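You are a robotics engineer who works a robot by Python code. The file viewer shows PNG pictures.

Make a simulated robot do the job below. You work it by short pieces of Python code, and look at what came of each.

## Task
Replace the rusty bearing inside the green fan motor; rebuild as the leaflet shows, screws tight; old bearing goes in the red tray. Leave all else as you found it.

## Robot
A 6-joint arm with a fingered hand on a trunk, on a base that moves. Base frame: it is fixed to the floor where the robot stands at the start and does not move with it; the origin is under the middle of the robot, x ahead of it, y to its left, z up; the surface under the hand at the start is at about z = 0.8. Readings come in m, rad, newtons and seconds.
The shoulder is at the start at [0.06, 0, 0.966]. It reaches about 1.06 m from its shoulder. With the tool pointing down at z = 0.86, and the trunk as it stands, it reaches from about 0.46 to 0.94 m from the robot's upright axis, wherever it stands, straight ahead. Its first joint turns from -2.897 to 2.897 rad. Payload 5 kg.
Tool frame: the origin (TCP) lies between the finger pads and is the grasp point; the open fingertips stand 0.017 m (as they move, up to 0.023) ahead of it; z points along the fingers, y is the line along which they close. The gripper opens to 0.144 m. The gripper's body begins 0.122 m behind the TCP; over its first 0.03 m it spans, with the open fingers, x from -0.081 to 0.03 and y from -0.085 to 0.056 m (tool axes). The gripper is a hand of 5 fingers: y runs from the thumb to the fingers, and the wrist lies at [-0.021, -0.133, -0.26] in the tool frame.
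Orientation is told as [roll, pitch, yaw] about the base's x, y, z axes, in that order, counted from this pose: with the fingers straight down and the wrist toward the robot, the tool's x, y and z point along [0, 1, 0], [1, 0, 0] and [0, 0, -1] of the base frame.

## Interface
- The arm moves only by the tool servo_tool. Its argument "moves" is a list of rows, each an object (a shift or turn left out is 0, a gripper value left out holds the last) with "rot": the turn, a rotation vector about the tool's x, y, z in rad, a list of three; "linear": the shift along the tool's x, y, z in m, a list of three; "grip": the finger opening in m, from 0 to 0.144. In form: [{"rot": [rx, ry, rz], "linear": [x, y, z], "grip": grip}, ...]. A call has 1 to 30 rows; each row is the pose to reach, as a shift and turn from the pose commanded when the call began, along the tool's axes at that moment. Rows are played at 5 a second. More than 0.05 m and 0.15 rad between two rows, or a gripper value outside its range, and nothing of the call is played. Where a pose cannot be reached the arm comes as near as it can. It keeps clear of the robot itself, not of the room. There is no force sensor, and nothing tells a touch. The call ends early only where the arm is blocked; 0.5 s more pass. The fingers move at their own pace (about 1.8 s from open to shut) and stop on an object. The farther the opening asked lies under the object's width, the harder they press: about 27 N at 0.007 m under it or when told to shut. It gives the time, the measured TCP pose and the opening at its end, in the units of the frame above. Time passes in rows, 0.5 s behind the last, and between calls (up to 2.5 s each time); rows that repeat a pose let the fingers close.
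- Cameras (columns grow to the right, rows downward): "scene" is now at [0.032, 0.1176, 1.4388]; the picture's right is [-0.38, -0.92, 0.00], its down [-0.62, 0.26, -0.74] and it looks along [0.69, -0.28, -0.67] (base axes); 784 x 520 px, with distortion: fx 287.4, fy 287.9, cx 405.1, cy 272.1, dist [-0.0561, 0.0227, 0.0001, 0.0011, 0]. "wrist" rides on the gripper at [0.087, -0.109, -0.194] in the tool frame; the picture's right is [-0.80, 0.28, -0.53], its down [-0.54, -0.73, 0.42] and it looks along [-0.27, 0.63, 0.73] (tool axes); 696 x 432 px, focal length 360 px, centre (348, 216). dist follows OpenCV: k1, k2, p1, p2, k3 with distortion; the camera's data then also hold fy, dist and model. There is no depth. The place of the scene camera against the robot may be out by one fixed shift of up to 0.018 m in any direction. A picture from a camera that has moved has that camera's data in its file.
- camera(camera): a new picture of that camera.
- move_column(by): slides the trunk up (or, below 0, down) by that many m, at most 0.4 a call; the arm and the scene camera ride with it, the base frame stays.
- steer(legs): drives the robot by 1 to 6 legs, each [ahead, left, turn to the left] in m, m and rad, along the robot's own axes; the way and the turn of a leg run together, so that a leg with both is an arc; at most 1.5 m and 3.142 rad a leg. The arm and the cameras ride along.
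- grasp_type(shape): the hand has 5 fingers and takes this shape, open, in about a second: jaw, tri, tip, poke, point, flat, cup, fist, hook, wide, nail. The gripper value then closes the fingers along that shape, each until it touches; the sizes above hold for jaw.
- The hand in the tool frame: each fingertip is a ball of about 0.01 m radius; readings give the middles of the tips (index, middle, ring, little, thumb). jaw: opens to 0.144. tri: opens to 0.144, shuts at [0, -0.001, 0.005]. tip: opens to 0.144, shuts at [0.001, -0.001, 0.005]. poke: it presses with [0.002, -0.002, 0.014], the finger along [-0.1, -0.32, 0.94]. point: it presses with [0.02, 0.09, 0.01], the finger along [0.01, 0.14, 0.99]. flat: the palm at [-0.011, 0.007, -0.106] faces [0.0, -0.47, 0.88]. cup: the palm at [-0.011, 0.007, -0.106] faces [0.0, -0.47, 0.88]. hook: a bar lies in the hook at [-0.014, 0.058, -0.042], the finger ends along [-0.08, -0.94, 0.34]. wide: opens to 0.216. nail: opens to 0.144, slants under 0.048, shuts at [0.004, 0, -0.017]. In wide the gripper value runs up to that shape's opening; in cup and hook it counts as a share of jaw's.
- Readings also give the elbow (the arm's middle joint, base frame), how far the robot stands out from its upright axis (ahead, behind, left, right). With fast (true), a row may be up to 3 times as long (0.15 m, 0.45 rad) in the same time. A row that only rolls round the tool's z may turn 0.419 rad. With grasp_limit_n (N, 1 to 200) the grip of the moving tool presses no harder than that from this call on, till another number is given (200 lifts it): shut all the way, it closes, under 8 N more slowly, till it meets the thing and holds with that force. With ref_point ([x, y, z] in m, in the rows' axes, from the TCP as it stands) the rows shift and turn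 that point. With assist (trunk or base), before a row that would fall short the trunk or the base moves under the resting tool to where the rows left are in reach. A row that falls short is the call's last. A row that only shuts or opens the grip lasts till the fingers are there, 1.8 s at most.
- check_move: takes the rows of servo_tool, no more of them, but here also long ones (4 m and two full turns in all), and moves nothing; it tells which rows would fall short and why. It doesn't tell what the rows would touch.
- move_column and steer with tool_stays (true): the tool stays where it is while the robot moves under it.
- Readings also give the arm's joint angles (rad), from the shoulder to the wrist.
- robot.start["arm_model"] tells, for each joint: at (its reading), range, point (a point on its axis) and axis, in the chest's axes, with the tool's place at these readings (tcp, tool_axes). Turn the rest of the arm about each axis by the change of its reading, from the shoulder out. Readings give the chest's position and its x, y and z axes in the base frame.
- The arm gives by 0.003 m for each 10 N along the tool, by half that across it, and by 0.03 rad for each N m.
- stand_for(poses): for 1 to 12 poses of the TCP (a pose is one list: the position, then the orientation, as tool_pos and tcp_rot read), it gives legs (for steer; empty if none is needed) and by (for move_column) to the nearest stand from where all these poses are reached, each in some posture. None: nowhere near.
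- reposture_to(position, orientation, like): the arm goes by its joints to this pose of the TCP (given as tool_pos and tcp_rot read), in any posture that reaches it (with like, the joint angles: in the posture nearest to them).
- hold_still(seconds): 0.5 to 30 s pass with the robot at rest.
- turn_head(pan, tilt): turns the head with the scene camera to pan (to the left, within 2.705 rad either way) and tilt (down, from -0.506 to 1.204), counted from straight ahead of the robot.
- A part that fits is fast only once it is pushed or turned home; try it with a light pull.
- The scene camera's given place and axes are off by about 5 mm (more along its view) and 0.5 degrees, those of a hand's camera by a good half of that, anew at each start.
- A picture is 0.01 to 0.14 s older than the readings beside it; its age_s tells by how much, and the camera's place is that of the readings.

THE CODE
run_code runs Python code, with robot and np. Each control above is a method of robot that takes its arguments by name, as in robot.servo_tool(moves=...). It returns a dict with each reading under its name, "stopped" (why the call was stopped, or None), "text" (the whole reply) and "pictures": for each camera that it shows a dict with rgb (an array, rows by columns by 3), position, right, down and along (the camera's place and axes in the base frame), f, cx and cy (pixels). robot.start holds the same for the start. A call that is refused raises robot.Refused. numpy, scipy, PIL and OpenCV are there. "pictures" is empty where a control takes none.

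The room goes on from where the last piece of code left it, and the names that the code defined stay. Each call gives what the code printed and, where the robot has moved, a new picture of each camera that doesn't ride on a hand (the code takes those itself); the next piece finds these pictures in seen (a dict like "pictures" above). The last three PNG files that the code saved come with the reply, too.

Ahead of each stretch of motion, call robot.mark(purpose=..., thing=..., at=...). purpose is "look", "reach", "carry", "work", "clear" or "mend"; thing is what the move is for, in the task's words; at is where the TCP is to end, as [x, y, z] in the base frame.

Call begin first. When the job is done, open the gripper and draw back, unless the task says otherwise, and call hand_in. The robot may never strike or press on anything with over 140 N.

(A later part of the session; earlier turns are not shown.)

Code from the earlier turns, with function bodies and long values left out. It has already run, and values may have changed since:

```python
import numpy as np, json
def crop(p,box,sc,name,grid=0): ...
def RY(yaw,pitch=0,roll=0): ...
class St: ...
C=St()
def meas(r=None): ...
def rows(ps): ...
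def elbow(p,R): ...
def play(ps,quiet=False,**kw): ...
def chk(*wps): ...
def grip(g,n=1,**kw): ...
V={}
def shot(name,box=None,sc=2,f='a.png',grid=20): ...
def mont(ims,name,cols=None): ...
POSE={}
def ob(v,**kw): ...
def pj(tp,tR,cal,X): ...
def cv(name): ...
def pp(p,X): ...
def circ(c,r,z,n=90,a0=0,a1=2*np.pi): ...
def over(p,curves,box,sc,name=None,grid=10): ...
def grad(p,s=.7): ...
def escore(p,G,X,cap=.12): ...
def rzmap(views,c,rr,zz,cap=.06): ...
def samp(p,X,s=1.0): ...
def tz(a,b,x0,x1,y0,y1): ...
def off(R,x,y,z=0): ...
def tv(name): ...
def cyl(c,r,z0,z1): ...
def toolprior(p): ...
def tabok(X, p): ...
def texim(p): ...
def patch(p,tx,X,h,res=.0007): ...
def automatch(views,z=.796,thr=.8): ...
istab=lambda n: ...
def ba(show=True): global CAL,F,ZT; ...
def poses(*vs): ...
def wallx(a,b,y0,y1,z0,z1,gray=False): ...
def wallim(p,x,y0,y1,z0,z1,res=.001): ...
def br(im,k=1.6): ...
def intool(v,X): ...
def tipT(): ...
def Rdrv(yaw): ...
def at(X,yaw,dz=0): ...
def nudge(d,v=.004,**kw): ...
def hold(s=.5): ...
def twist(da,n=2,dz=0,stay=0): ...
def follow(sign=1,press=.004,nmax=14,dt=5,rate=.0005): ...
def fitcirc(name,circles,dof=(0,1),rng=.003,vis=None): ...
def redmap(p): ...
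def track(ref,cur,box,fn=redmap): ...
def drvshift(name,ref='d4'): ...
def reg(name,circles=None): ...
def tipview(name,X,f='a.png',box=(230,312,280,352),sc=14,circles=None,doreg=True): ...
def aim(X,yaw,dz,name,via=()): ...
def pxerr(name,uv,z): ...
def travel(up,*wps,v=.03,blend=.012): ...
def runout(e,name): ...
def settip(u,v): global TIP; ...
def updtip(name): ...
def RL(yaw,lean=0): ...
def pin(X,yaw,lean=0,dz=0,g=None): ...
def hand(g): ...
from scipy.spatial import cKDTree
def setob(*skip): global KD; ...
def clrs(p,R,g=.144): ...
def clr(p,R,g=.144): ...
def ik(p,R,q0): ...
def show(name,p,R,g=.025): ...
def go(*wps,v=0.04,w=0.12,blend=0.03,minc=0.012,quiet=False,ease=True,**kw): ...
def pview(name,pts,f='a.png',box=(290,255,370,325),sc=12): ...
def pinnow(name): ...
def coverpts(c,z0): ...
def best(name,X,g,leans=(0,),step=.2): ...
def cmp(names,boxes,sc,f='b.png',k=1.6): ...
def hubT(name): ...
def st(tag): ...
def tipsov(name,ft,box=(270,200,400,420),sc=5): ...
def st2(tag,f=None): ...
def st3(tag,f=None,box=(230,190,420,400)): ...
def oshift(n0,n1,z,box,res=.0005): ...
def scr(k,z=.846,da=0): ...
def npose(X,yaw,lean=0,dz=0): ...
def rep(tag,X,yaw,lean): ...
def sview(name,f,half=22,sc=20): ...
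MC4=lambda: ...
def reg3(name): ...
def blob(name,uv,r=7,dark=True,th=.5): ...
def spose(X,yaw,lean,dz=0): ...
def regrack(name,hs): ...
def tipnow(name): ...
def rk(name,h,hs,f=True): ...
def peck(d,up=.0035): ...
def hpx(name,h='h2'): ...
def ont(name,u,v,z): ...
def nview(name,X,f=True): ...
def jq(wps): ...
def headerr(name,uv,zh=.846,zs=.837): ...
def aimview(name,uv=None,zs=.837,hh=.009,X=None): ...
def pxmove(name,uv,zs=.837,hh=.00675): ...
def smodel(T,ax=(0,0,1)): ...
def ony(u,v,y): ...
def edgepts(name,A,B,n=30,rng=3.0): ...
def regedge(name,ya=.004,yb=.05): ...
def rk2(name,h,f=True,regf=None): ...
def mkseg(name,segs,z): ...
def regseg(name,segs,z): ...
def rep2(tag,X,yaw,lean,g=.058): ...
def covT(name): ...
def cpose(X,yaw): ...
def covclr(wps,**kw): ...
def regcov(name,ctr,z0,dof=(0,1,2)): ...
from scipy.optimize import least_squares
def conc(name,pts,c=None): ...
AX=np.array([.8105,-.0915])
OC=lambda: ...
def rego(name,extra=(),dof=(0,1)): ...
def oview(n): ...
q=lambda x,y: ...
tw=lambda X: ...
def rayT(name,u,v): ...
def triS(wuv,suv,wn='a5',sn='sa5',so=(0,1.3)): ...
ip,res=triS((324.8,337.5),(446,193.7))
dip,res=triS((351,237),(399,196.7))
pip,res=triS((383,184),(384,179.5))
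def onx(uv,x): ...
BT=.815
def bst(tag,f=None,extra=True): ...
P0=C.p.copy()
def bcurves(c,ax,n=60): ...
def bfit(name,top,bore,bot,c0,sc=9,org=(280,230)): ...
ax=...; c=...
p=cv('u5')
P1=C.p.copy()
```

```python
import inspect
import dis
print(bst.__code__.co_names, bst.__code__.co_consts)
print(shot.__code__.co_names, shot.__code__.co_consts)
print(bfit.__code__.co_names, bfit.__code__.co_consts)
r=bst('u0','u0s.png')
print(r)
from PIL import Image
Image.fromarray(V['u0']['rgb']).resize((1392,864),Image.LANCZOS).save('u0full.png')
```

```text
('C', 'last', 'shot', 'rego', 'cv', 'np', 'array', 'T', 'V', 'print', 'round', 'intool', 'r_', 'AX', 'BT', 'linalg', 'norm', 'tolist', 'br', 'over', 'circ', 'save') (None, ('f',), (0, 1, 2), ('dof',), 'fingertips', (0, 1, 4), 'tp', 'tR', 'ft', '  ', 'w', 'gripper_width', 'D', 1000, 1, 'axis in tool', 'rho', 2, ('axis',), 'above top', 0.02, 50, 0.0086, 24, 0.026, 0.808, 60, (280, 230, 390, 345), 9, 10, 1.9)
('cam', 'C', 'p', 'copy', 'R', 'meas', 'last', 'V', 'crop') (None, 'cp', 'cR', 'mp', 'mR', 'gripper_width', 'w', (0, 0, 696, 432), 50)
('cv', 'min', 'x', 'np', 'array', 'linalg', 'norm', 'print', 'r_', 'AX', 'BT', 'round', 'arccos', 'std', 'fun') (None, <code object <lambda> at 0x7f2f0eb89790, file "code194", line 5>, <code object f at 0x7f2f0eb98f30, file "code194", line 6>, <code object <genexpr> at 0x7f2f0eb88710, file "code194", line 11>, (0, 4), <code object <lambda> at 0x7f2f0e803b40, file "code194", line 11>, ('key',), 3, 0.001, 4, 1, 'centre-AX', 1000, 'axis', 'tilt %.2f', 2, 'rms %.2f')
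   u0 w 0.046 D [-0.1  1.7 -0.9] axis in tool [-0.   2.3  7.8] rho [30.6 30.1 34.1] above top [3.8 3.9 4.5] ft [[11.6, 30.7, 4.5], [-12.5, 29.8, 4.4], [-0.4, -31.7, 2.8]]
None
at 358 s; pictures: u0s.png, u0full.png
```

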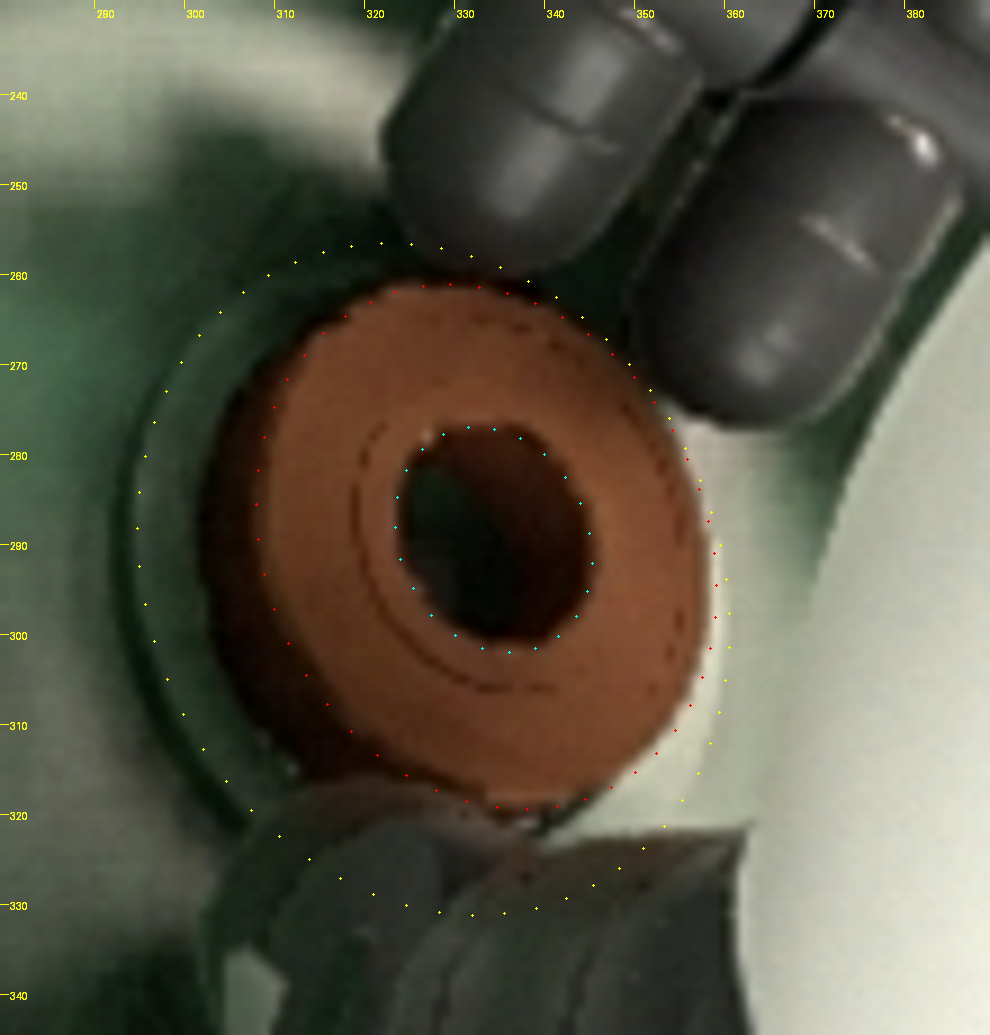

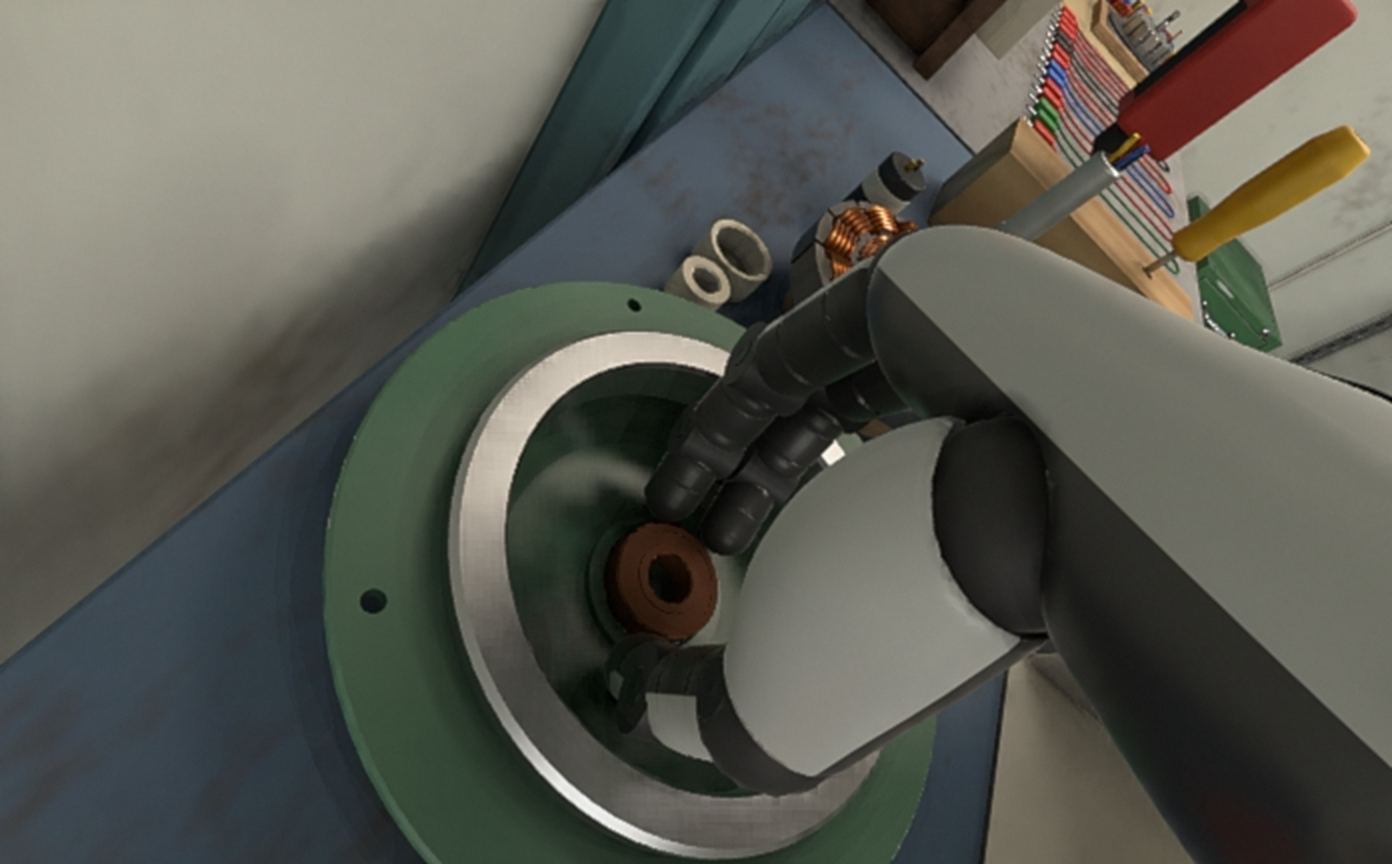

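```python
robot.mark(purpose='mend',thing='rusty bearing',at=[0.811,-0.093,0.821])
p0=C.p.copy(); R0=C.R.copy(); ty=R0[:,1]
play([(p0+[0,0,0.004]+ty*0.001,R0,0.05),(p0+[0,0,0.003]+ty*0.002,R0,0.05),(p0+[0,0,0.0005]+ty*0.002,R0,0.05)])
bst('u1','u1s.png')
```

```text
t 358.8 pos [ 0.8093 -0.0943  0.8232] rot [0.001, -0.009, -1.457] w 0.0497 err mm [-1.3 -0.2  4.2] mrad [   -5.7    -8.1 -1457. ] 
   u1 w 0.0497 D [ 2.8  6.1 -2.4] axis in tool [-0.4  4.5  5.9] rho [32.8 34.1 37.8] above top [ 0.2 -0.2  2.1] ft [[12.2, 34.7, 5.9], [-12.7, 36.3, 6.2], [-0.3, -33.3, 3.6]]
at 359 s; pictures: scene, u1s.png
```

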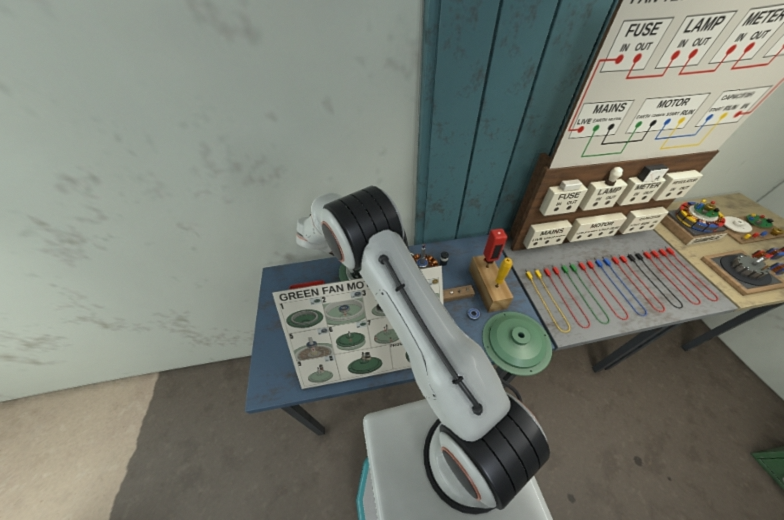

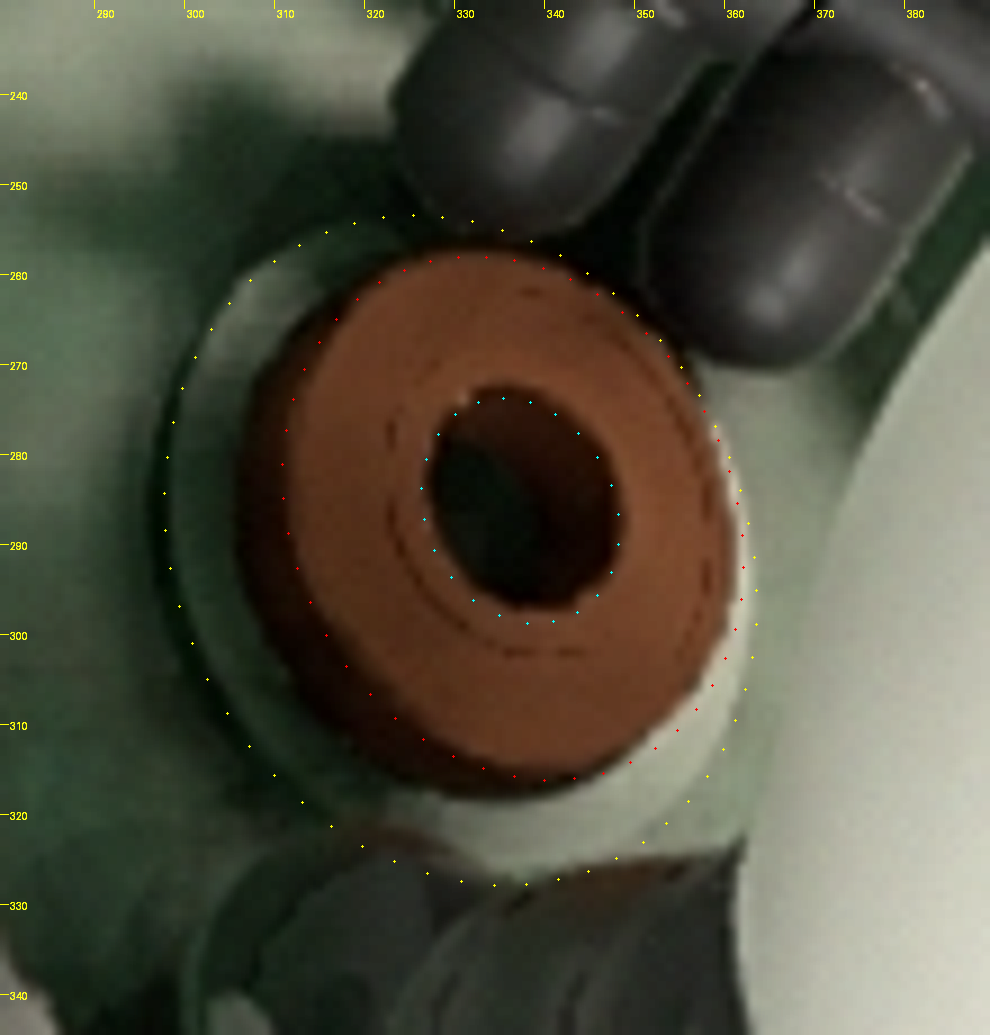

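```python
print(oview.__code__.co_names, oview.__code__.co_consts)
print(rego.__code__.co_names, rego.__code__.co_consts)
for n in ['u0','u1']:
    print(n,V[n]['mp'],V[n].get('D'),[k for k in V[n] if k!='rgb'])
oview('u1')
```

```text
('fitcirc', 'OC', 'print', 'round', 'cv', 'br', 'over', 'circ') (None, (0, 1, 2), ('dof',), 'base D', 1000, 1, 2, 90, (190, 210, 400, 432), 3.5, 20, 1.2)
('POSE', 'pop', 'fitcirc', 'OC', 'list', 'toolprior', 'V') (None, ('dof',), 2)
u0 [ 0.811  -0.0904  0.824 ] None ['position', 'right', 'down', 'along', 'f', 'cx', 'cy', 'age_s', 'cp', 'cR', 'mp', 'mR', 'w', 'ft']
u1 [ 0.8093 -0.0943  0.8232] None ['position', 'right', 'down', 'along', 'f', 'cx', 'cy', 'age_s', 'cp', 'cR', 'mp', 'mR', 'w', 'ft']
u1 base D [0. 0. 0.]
at 359 s; pictures: none, as the robot has not moved
```

```python
ims=[]
for n in ['u0','u1']:
    v=cv(n)
    cur=[circ(AX,0.1076,0.832,160),circ(AX,0.0668,0.8445,120),circ(AX,0.0795,0.8445,120),circ(AX,0.02,BT,40)]
    ims.append(over(v,cur,(150,90,480,432),3,None,20))
mont(ims,'u01.png',2)
for n in ['u0','u1']:
    print(n,POSE.get(n))
```

```text
u0 (array([ 0.8102, -0.089 ,  0.8228]), array([[ 0.9932,  0.1168,  0.0022],
       [ 0.1168, -0.993 , -0.0158],
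       [ 0.0004,  0.016 , -0.9999]]))
u1 (array([ 0.8134, -0.088 ,  0.8209]), array([[ 0.819 , -0.5737,  0.0025],
       [-0.5737, -0.819 , -0.0087],
       [ 0.007 ,  0.0057, -1.    ]]))
at 359 s; pictures: u01.png
```

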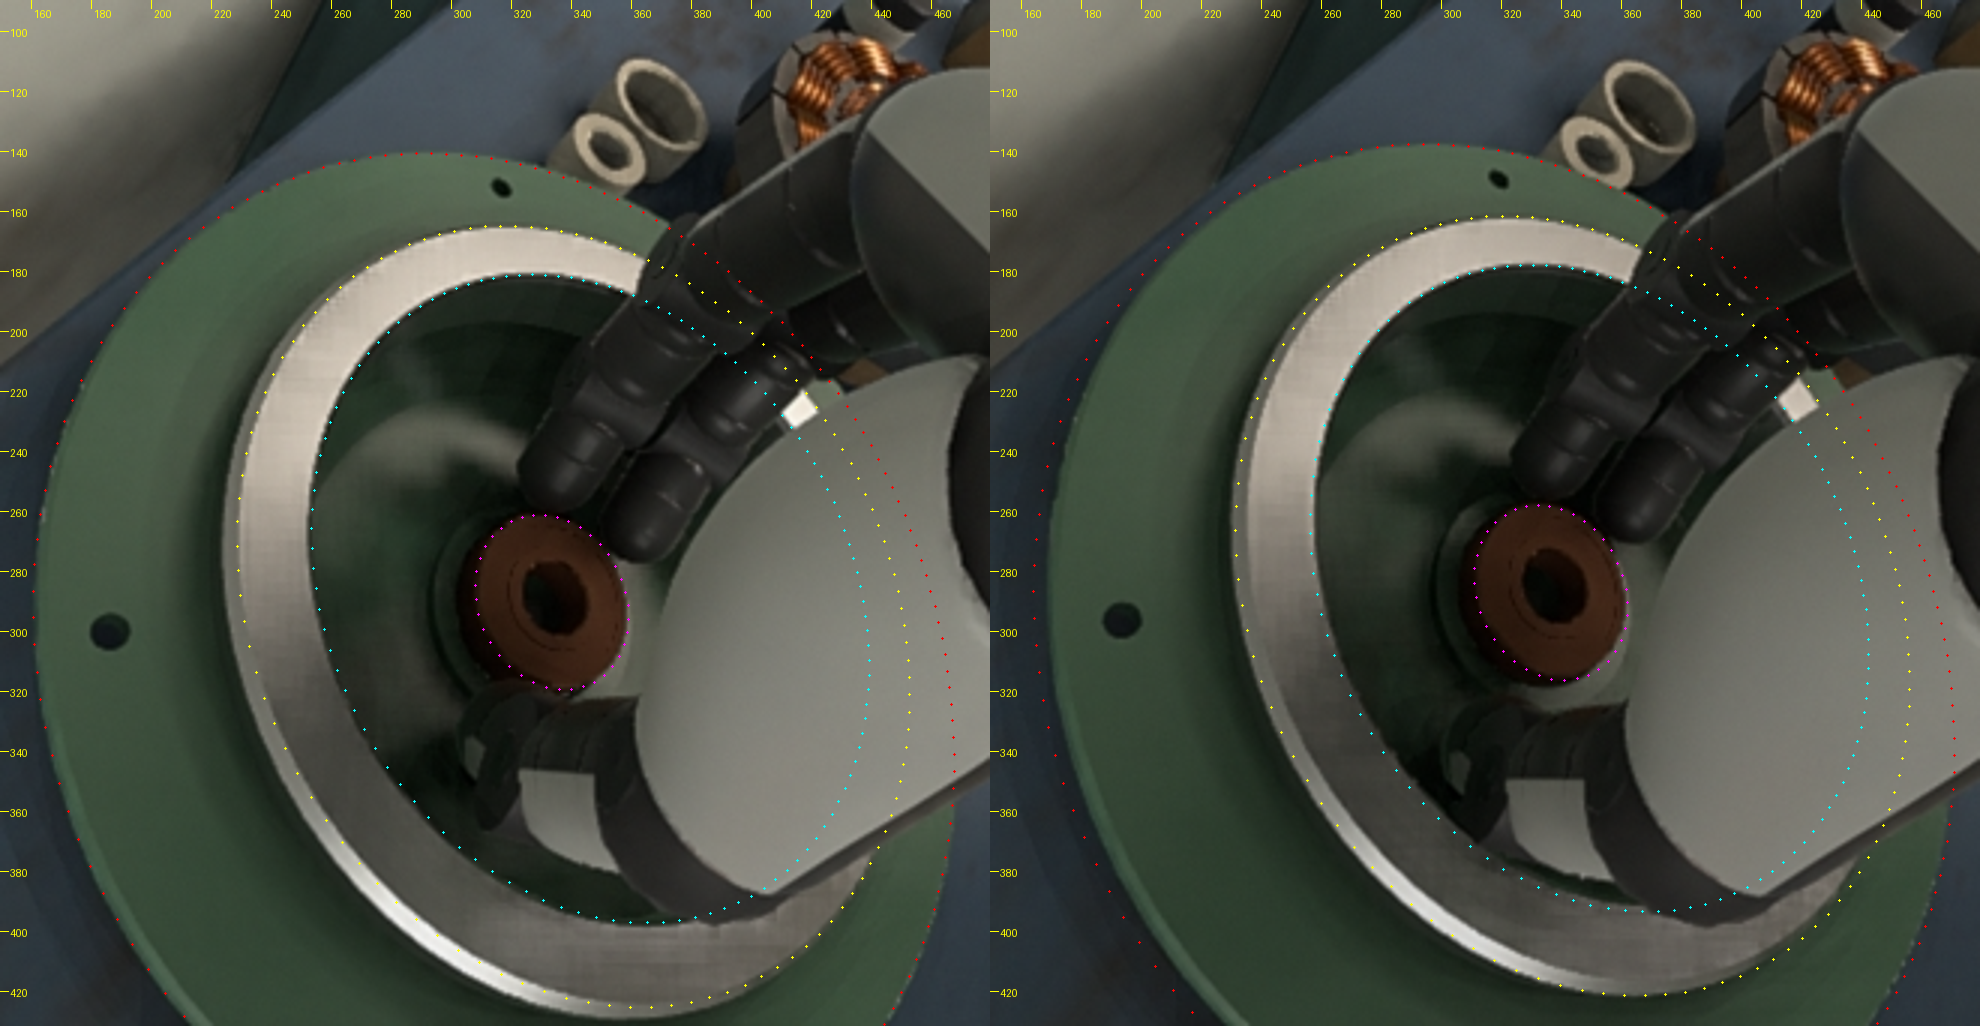

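```python
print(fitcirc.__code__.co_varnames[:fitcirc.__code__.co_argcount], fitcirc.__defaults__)
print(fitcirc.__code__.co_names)
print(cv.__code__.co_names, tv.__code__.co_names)
print([ (type(o), o if not hasattr(o,'shape') else o.shape) for o in OC()][:3])
print(V['u1']['mR'],V['u0']['mR'])
```

```text
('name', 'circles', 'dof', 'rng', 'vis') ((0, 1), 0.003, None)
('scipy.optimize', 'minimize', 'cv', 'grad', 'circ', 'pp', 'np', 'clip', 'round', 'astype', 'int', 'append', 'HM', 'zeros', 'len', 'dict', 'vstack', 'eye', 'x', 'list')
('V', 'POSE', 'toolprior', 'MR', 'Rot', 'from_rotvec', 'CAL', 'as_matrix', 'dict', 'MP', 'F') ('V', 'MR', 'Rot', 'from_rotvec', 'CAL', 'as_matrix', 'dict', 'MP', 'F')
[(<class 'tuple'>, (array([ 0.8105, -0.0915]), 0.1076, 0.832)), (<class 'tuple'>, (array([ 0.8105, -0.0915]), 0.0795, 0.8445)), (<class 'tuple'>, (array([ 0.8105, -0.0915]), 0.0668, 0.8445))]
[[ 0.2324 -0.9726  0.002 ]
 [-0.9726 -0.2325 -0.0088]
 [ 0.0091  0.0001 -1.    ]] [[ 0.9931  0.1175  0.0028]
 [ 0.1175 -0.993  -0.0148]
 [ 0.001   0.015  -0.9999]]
at 359 s; pictures: none, as the robot has not moved
```

```python
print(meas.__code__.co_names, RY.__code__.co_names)
R0=np.array([[0,1,0],[1,0,0],[0,0,-1.]])
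print(RY(-1.45).round(3)); print(C.R.round(3))
mp,mR=meas(C.last)
V['u1']['mp'],V['u1']['mR']=mp,mR
POSE.pop('u1',None)
print(rego('u1',dof=(0,1,2)))
print(POSE['u1'],mp)
ims=[]
for n in ['u0','u1']:
    v=cv(n)
    cur=[circ(AX,0.1076,0.832,160),circ(AX,0.0668,0.8445,120),circ(AX,0.0795,0.8445,120),circ(AX,0.02,BT,40)]
    ims.append(over(v,cur,(150,90,480,432),3,None,20))
mont(ims,'u02.png',2)
```

```text
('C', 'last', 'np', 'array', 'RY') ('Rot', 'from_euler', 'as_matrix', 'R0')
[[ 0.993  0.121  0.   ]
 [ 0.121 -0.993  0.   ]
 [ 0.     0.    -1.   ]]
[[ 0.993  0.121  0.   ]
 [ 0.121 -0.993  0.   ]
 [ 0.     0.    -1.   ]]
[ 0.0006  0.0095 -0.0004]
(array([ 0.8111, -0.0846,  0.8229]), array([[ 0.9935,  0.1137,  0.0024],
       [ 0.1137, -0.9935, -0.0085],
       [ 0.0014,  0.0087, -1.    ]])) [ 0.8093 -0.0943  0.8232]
at 359 s; pictures: u02.png
```

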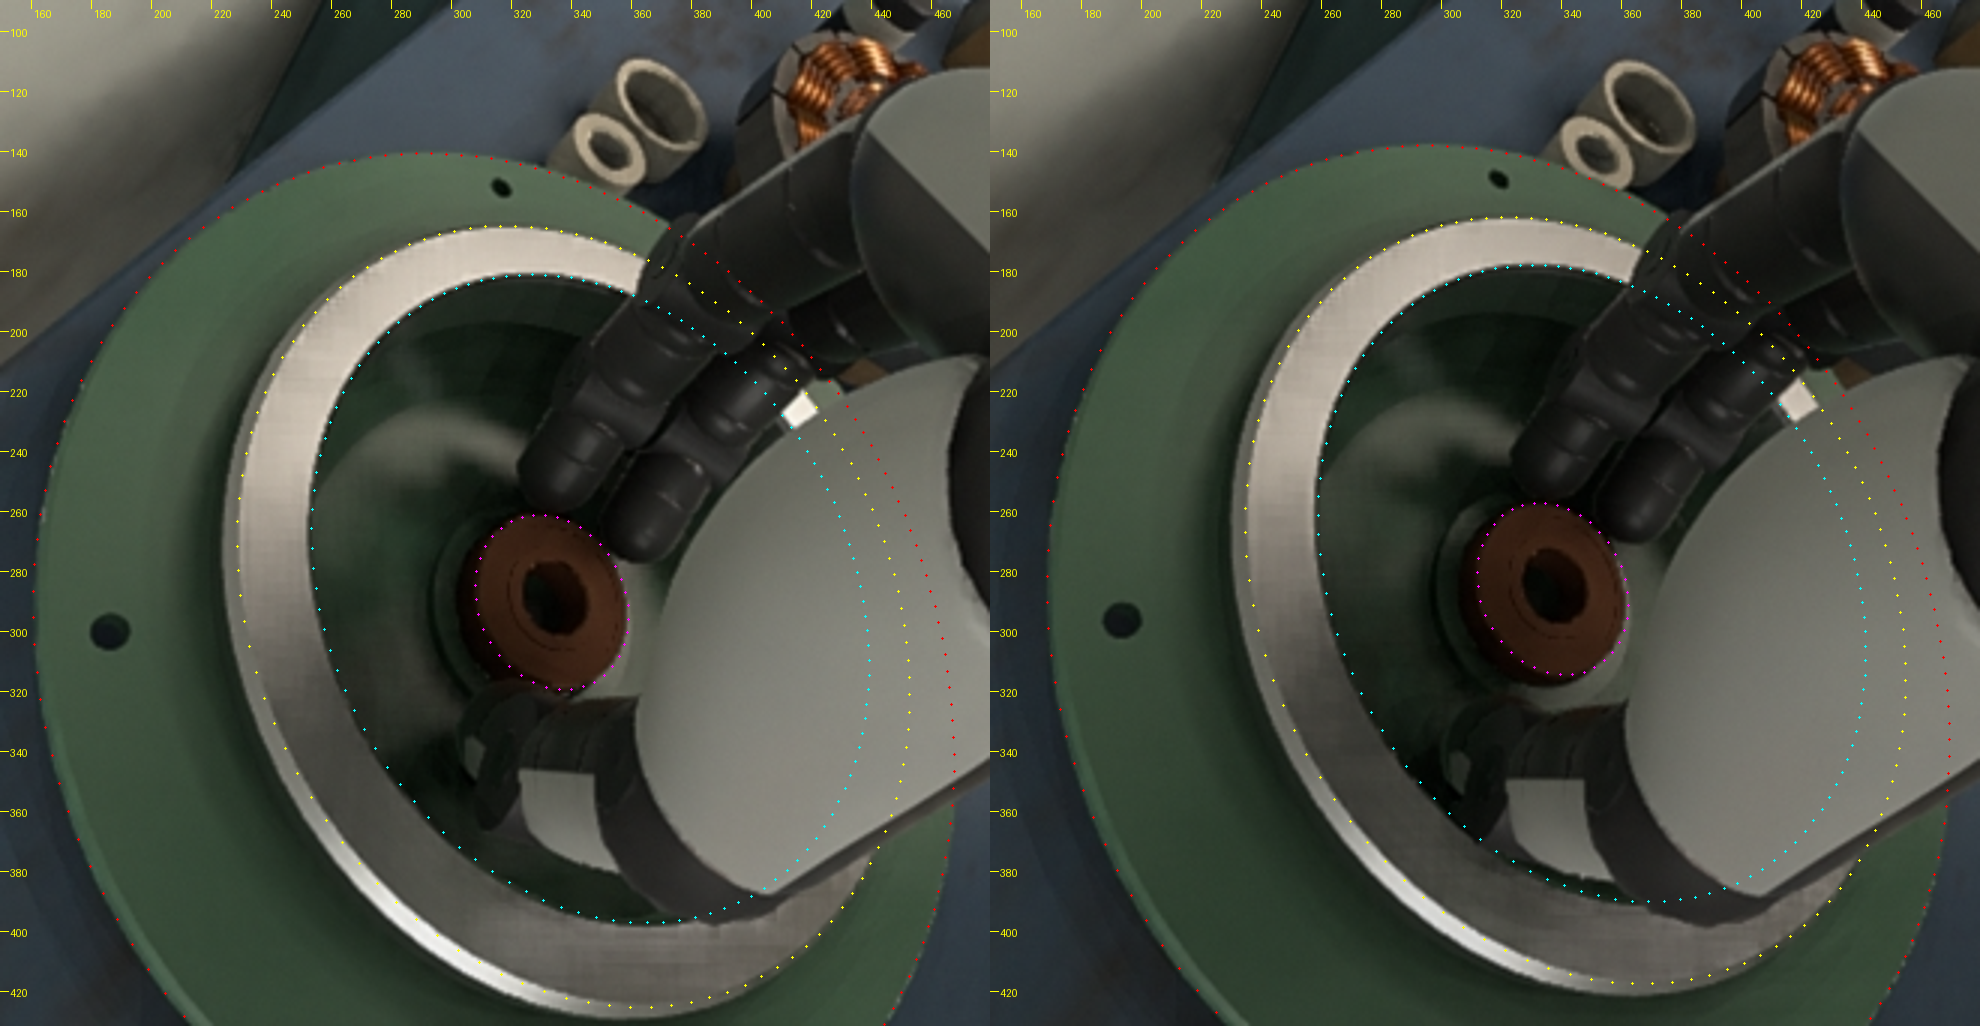

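```python
AX=np.array([0.8079,-0.0998])
POSE.pop('u1',None)
bst('u2','u2s.png')
print(POSE['u2'])
```

```text
u2 w 0.0497 D [-2.   1.2 -0.4] axis in tool [-1.4  6.7  7.9] rho [31.2 31.7 40. ] above top [2.3 1.9 4. ] ft [[12.2, 34.7, 5.9], [-12.7, 36.3, 6.2], [-0.3, -33.3, 3.6]]
(array([ 0.8085, -0.093 ,  0.8228]), array([[ 0.9935,  0.1137,  0.0024],
       [ 0.1137, -0.9935, -0.0085],
       [ 0.0014,  0.0087, -1.    ]]))
at 359 s; pictures: u2s.png
```

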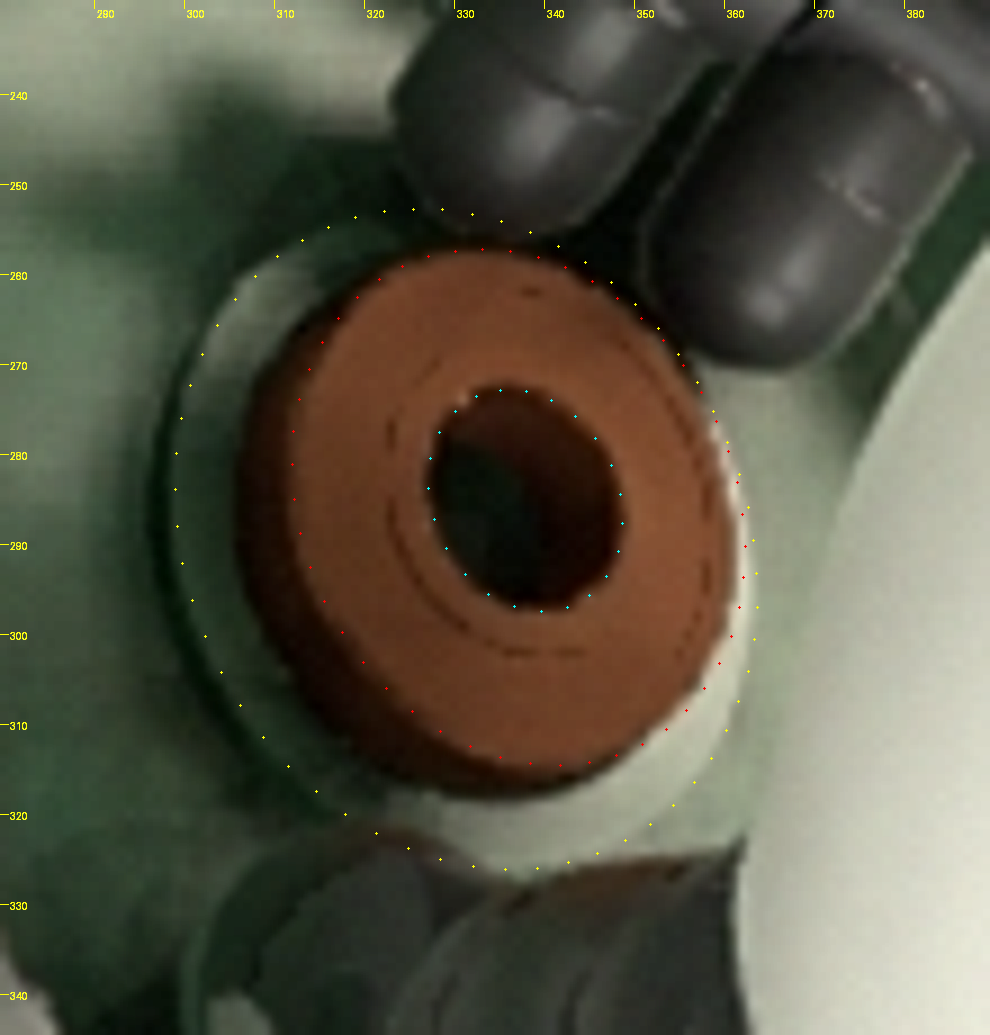

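```python
robot.mark(purpose='mend',thing='rusty bearing',at=[0.808,-0.1,0.832])
pa=C.p.copy(); Ra=C.R.copy(); ty=Ra[:,1]; tx=Ra[:,0]
up=np.array([0,0,1.])
play([(pa+up*0.001+ty*0.002-tx*0.0004,Ra,0.045),(pa+up*0.001+ty*0.004-tx*0.0008,Ra,0.040),(pa+up*0.001+ty*0.005-tx*0.001,Ra,0.033),(pa+up*0.001+ty*0.005-tx*0.001,Ra,0.033)],grasp_limit_n=10)
bst('u3','u3s.png')
```

```text
t 360.1 pos [ 0.8099 -0.0987  0.8221] rot [-0.002, -0.012, -1.453] w 0.0401 err mm [-0.4  0.5  2.1] mrad [-12.2   0.6  -3. ] 
   u3 w 0.0401 D [-1.   2.7  0. ] axis in tool [-1.3  3.2  7.3] rho [28.  29.7 28.2] above top [2.2 2.2 5. ] ft [[11.3, 28.2, 5.4], [-12.8, 30.6, 5.5], [1.1, -24.9, 2.0]]
at 360 s; pictures: scene, u3s.png
```

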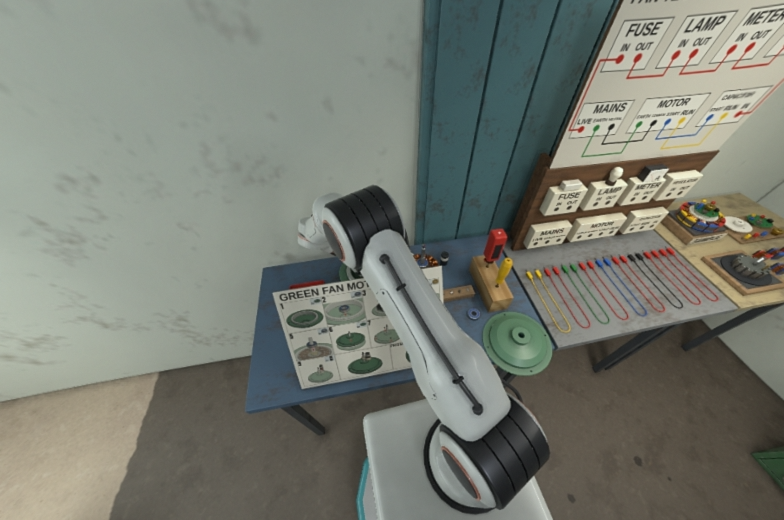

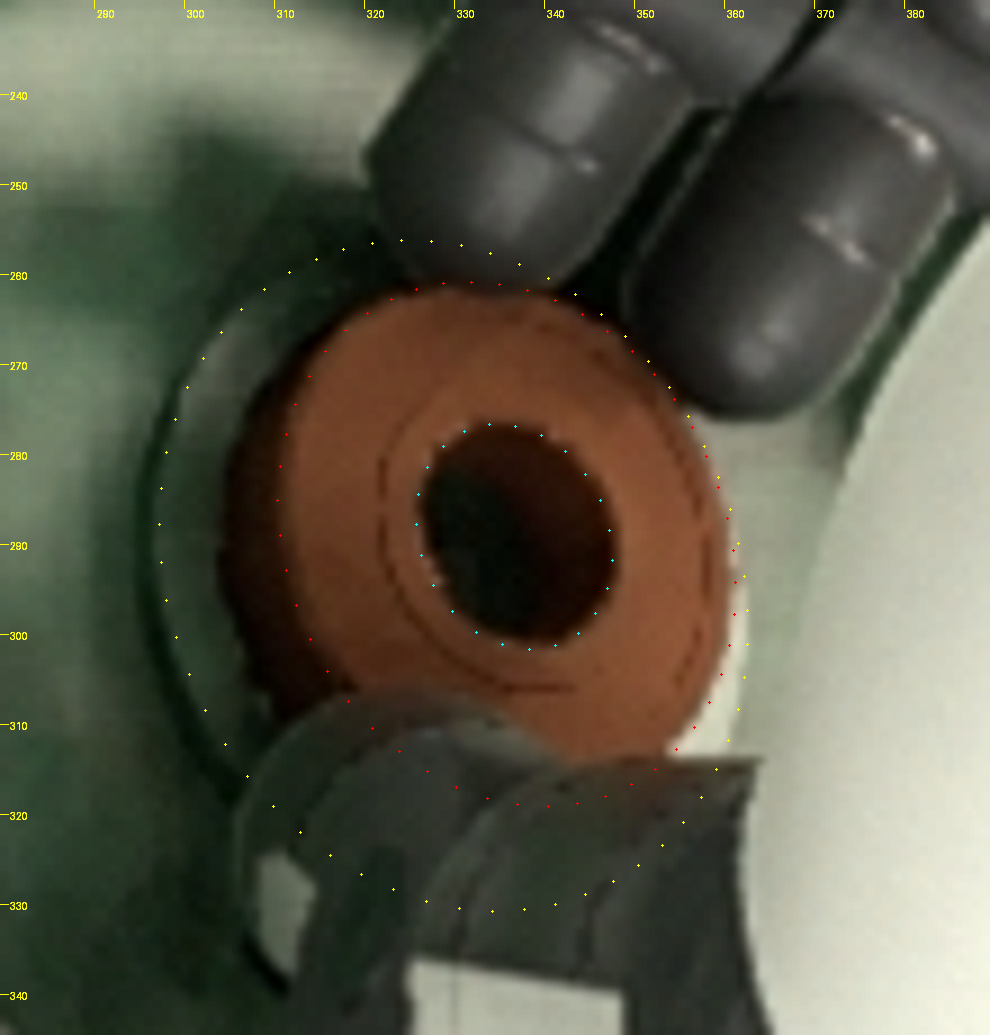

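```python
robot.mark(purpose='carry',thing='rusty bearing',at=[0.81,-0.099,0.834])
pa=C.p.copy()
play([(pa+up*d,Ra,0.033) for d in (0.002,0.005,0.008,0.012)])
bst('u4','u4s.png')
```

```text
t 361.4 pos [ 0.8097 -0.0999  0.8321] rot [0.001, -0.003, -1.455] w 0.0326 err mm [-0.6 -0.7  0.1] mrad [-2.9 -1.3 -5. ] 
   u4 w 0.0326 D [-1.   2.2  0. ] axis in tool [-0.9  1.4 16.6] rho [27.9 28.4 26.3] above top [11.8 12.1 12.1] ft [[11.6, 26.4, 4.8], [-12.7, 27.2, 4.5], [0.3, -24.9, 4.4]]
at 361 s; pictures: scene, u4s.png
```

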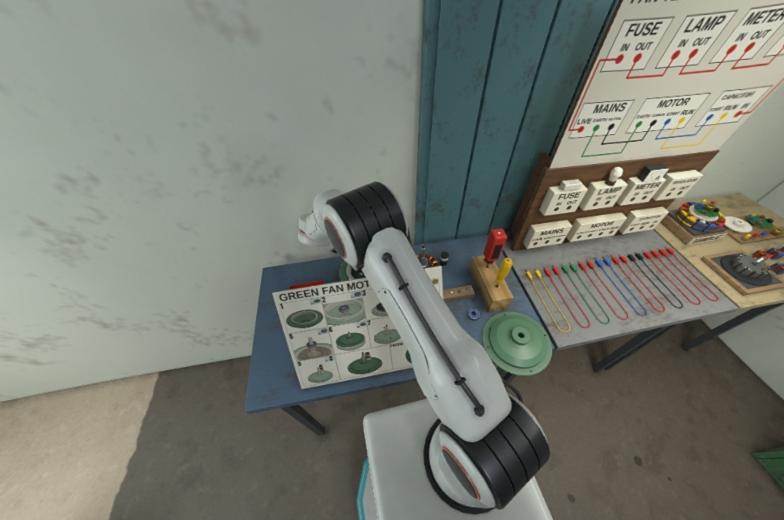

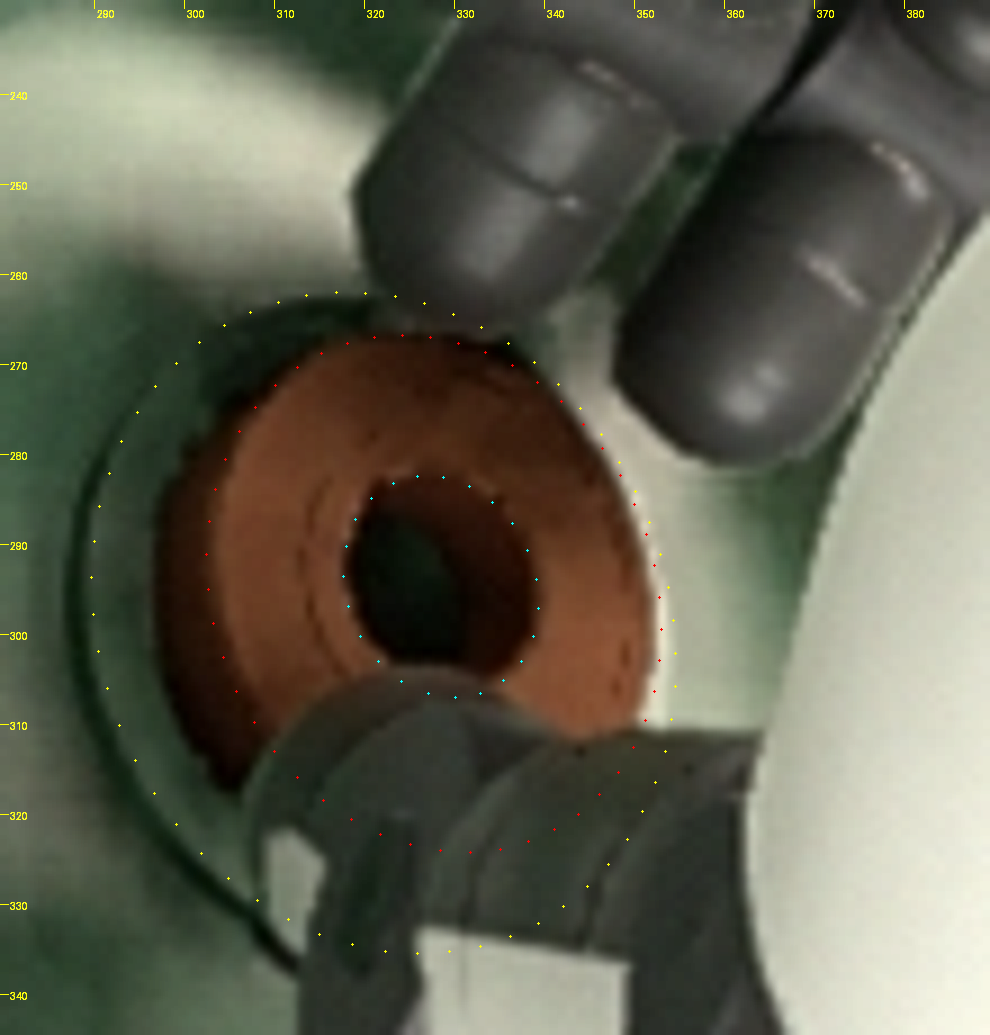

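```python
ks=list(V.keys())[-22:]
for k in ks:
    v=V[k]
    if 'ft' in v:
        print(k,'cmd',v['cp'].round(4),'meas',np.round(v['mp'],4),'w',v['w'],(np.array(v['ft'])*1000).round(1).tolist(), 'reg',None if k not in POSE else POSE[k][0].round(4))
    else: print(k,v['cp'].round(4),np.round(v['mp'],4),v['w'])
ims=[br(crop(V[k],(270,200,420,370),4,None,0),1.8) for k in ks[-12:]]
from PIL import ImageDraw
for im,k in zip(ims,ks[-12:]): ImageDraw.Draw(im).text((5,5),k,fill='yellow')
mont(ims,'hist1.png',4)
```

```text
o7 [ 0.8134 -0.0934  0.9492] [ 0.8128 -0.0941  0.9504] 0.0382
o8 [ 0.4452 -0.5045  0.9084] [ 0.445  -0.5049  0.9099] 0.0378
o9 [ 0.4462 -0.5035  0.8394] [ 0.447  -0.5062  0.8405] 0.0378
o10 [ 0.4462 -0.5025  0.8319] [ 0.4462 -0.5035  0.8337] 0.0378
o11 [ 0.4462 -0.5025  0.8699] [ 0.4466 -0.5028  0.8728] 0.06
q0 [ 0.8118 -0.0914  0.987 ] [ 0.8122 -0.0923  0.9874] 0.0346
q1 [ 0.8098 -0.0912  0.9224] [ 0.8093 -0.0917  0.9219] 0.0296
q2 [ 0.8098 -0.0912  0.9224] [ 0.8097 -0.0924  0.9215] 0.0103
q3 [ 0.8098 -0.0912  0.9314] [ 0.8104 -0.0916  0.9317] 0.01
q4 [ 0.8098 -0.0912  1.0014] [ 0.809  -0.0919  1.0018] 0.01
q5 [ 0.7664 -0.2833  0.955 ] [ 0.7652 -0.2845  0.955 ] 0.0097
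q6 [ 0.7674 -0.2823  0.92  ] [ 0.7673 -0.2833  0.9235] 0.0096
q7 [ 0.7674 -0.2823  0.922 ] [ 0.766  -0.2828  0.9231] 0.0317
q8 [ 0.7674 -0.2823  0.992 ] [ 0.7684 -0.2841  0.9936] 0.0371
u0 cmd [ 0.8104 -0.0922  0.8185] meas [ 0.811  -0.0904  0.824 ] w 0.046 [[11.6, 30.7, 4.5], [-12.5, 29.8, 4.4], [-0.4, -31.7, 2.8]] reg [ 0.8102 -0.089   0.8228]
u1 cmd [ 0.8106 -0.0941  0.819 ] meas [ 0.8093 -0.0943  0.8232] w 0.0497 [[12.2, 34.7, 5.9], [-12.7, 36.3, 6.2], [-0.3, -33.3, 3.6]] reg None
u2 cmd [ 0.8106 -0.0941  0.819 ] meas [ 0.8093 -0.0943  0.8232] w 0.0497 [[12.2, 34.7, 5.9], [-12.7, 36.3, 6.2], [-0.3, -33.3, 3.6]] reg [ 0.8085 -0.093   0.8228]
u3 cmd [ 0.8103 -0.0992  0.82  ] meas [ 0.8099 -0.0987  0.8221] w 0.0401 [[11.3, 28.2, 5.4], [-12.8, 30.6, 5.5], [1.1, -24.9, 2.0]] reg [ 0.8088 -0.0964  0.8223]
u4 cmd [ 0.8103 -0.0992  0.832 ] meas [ 0.8097 -0.0999  0.8321] w 0.0326 [[11.6, 26.4, 4.8], [-12.7, 27.2, 4.5], [0.3, -24.9, 4.4]] reg [ 0.8086 -0.0983  0.8316]
u5 cmd [ 0.8104 -0.0922  0.8275] meas [ 0.8089 -0.0919  0.829 ] w 0.0353 [[12.0, 25.5, 5.0], [-12.9, 24.8, 4.2], [1.5, -24.2, 3.0]] reg [ 0.8101 -0.09    0.8288]
u6 cmd [ 0.8104 -0.0922  0.8255] meas [ 0.8112 -0.0931  0.8269] w 0.0382 [[12.9, 28.3, 5.0], [-13.4, 27.5, 4.6], [0.9, -26.7, 3.3]] reg [ 0.8095 -0.0931  0.825 ]
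u7 cmd [ 0.8104 -0.0922  0.8185] meas [ 0.811  -0.0904  0.824 ] w 0.046 [[11.6, 30.7, 4.5], [-12.5, 29.8, 4.4], [-0.4, -31.7, 2.8]] reg [ 0.8102 -0.0891  0.8228]
at 361 s; pictures: none, as the robot has not moved
```

```python
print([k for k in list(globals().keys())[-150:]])
for k,v in V.items():
    if isinstance(v,dict) and 'w' in v and k[0] in 'mno': print(k,v['w'],end='; ')
import os,glob
fs=sorted(glob.glob('*.png'),key=os.path.getmtime)
print(fs[-45:])
```

```text
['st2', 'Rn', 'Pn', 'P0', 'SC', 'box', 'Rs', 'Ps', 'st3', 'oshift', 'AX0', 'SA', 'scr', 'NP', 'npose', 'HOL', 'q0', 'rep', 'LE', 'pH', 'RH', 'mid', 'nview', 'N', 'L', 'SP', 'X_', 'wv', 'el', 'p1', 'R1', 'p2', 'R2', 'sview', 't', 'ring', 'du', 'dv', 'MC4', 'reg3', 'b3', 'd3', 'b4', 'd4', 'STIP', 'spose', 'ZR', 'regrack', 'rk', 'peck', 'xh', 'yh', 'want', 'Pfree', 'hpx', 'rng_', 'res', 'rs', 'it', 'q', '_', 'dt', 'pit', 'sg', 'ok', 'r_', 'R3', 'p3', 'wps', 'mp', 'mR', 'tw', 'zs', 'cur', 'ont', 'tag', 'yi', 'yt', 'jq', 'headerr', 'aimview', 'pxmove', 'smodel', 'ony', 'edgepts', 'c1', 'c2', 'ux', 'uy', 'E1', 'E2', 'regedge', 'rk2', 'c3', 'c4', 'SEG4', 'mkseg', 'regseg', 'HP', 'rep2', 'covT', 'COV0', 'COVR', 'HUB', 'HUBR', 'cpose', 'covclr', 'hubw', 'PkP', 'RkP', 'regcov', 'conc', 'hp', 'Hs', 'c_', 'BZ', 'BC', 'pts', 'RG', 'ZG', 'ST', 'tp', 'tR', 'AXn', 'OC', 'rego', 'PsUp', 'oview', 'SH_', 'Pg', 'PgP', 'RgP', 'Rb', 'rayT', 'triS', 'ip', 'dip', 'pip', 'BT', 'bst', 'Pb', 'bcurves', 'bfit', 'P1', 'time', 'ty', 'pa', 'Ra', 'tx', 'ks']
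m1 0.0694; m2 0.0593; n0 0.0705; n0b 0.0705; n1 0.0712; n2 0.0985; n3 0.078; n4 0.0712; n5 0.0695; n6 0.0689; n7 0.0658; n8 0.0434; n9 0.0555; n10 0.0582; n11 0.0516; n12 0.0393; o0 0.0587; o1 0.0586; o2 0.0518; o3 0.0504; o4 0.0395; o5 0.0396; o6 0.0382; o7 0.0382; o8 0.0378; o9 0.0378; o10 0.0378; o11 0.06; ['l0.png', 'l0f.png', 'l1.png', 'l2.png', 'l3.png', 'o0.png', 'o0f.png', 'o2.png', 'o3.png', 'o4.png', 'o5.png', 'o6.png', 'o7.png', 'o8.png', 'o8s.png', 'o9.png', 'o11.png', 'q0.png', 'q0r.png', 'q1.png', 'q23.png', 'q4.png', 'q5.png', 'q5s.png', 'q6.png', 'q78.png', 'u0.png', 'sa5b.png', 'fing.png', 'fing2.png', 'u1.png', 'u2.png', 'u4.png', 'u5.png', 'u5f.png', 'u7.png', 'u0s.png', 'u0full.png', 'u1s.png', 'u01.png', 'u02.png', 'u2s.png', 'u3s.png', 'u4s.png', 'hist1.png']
at 361 s; pictures: none, as the robot has not moved
```

View /tmp/fing2.png

```text
The path /tmp/fing2.png does not exist. Please provide a valid path.
```

```python
print(os.getcwd())
for f_ in ['fing2.png','fing.png','u5.png']:
    Image.open(f_).save('re_'+f_)
print(ip,dip,pip)
print([(k,V[k]['w']) for k in V if isinstance(V[k],dict) and 'w' in V[k] and V[k]['w']<0.025])
```

```text
/workdir/runs/start0
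[  9.7 -43.  -25. ] [ 11.7  28.5 -16.3] [ 16.2  54.3 -47.5]
[('c1', 0.0185), ('c2', 0.0165), ('c3', 0.0165), ('c4', 0.0168), ('h2', 0.0139), ('h3', 0.012), ('h4', 0.0121), ('h5', 0.0126), ('h6', 0.0126), ('h7', 0.0126), ('p1a', 0.0222), ('p1c', 0.0211), ('p1d', 0.0249), ('t1', 0.001), ('t2', 0.0), ('a0', 0.0216), ('a1', 0.0209), ('a2', 0.0041), ('a3', 0.0012), ('a4', 0.0001), ('a5', 0.0001), ('b0', 0.0001), ('b1', 0.0001), ('b2', 0.0011), ('b3', 0.0), ('b4', 0.0), ('b5', 0.0), ('b6', 0.0), ('b7', 0.0), ('b8', 0.0), ('b9', 0.0007), ('b10', 0.0001), ('b11', 0.0001), ('b12', 0.0001), ('b13', 0.0001), ('b14', 0.0001), ('b15', 0.0183), ('b16', 0.0196), ('e0', 0.0196), ('e1', 0.0199), ('e2', 0.0171), ('e3', 0.0093), ('e4', 0.0084), ('e5', 0.0026), ('e6', 0.0026), ('f0', 0.0011), ('f1', 0.0011), ('f2', 0.0011), ('f3', 0.0016), ('f4', 0.0191), ('g0', 0.0192), ('g1', 0.0193), ('g2', 0.0161), ('g3', 0.0044), ('g4', 0.002), ('i0', 0.0021), ('i1', 0.0021), ('i2', 0.0021), ('i3', 0.0199), ('j0', 0.0199), ('j1', 0.0201), ('j3', 0.0063), ('j4', 0.0024), ('l0', 0.0018), ('l1', 0.0018), ('l2', 0.0016), ('l3', 0.0195), ('q2', 0.0103), ('q3', 0.01), ('q4', 0.01), ('q5', 0.0097), ('q6', 0.0096)]
at 361 s; pictures: re_fing2.png, re_fing.png, re_u5.png
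```

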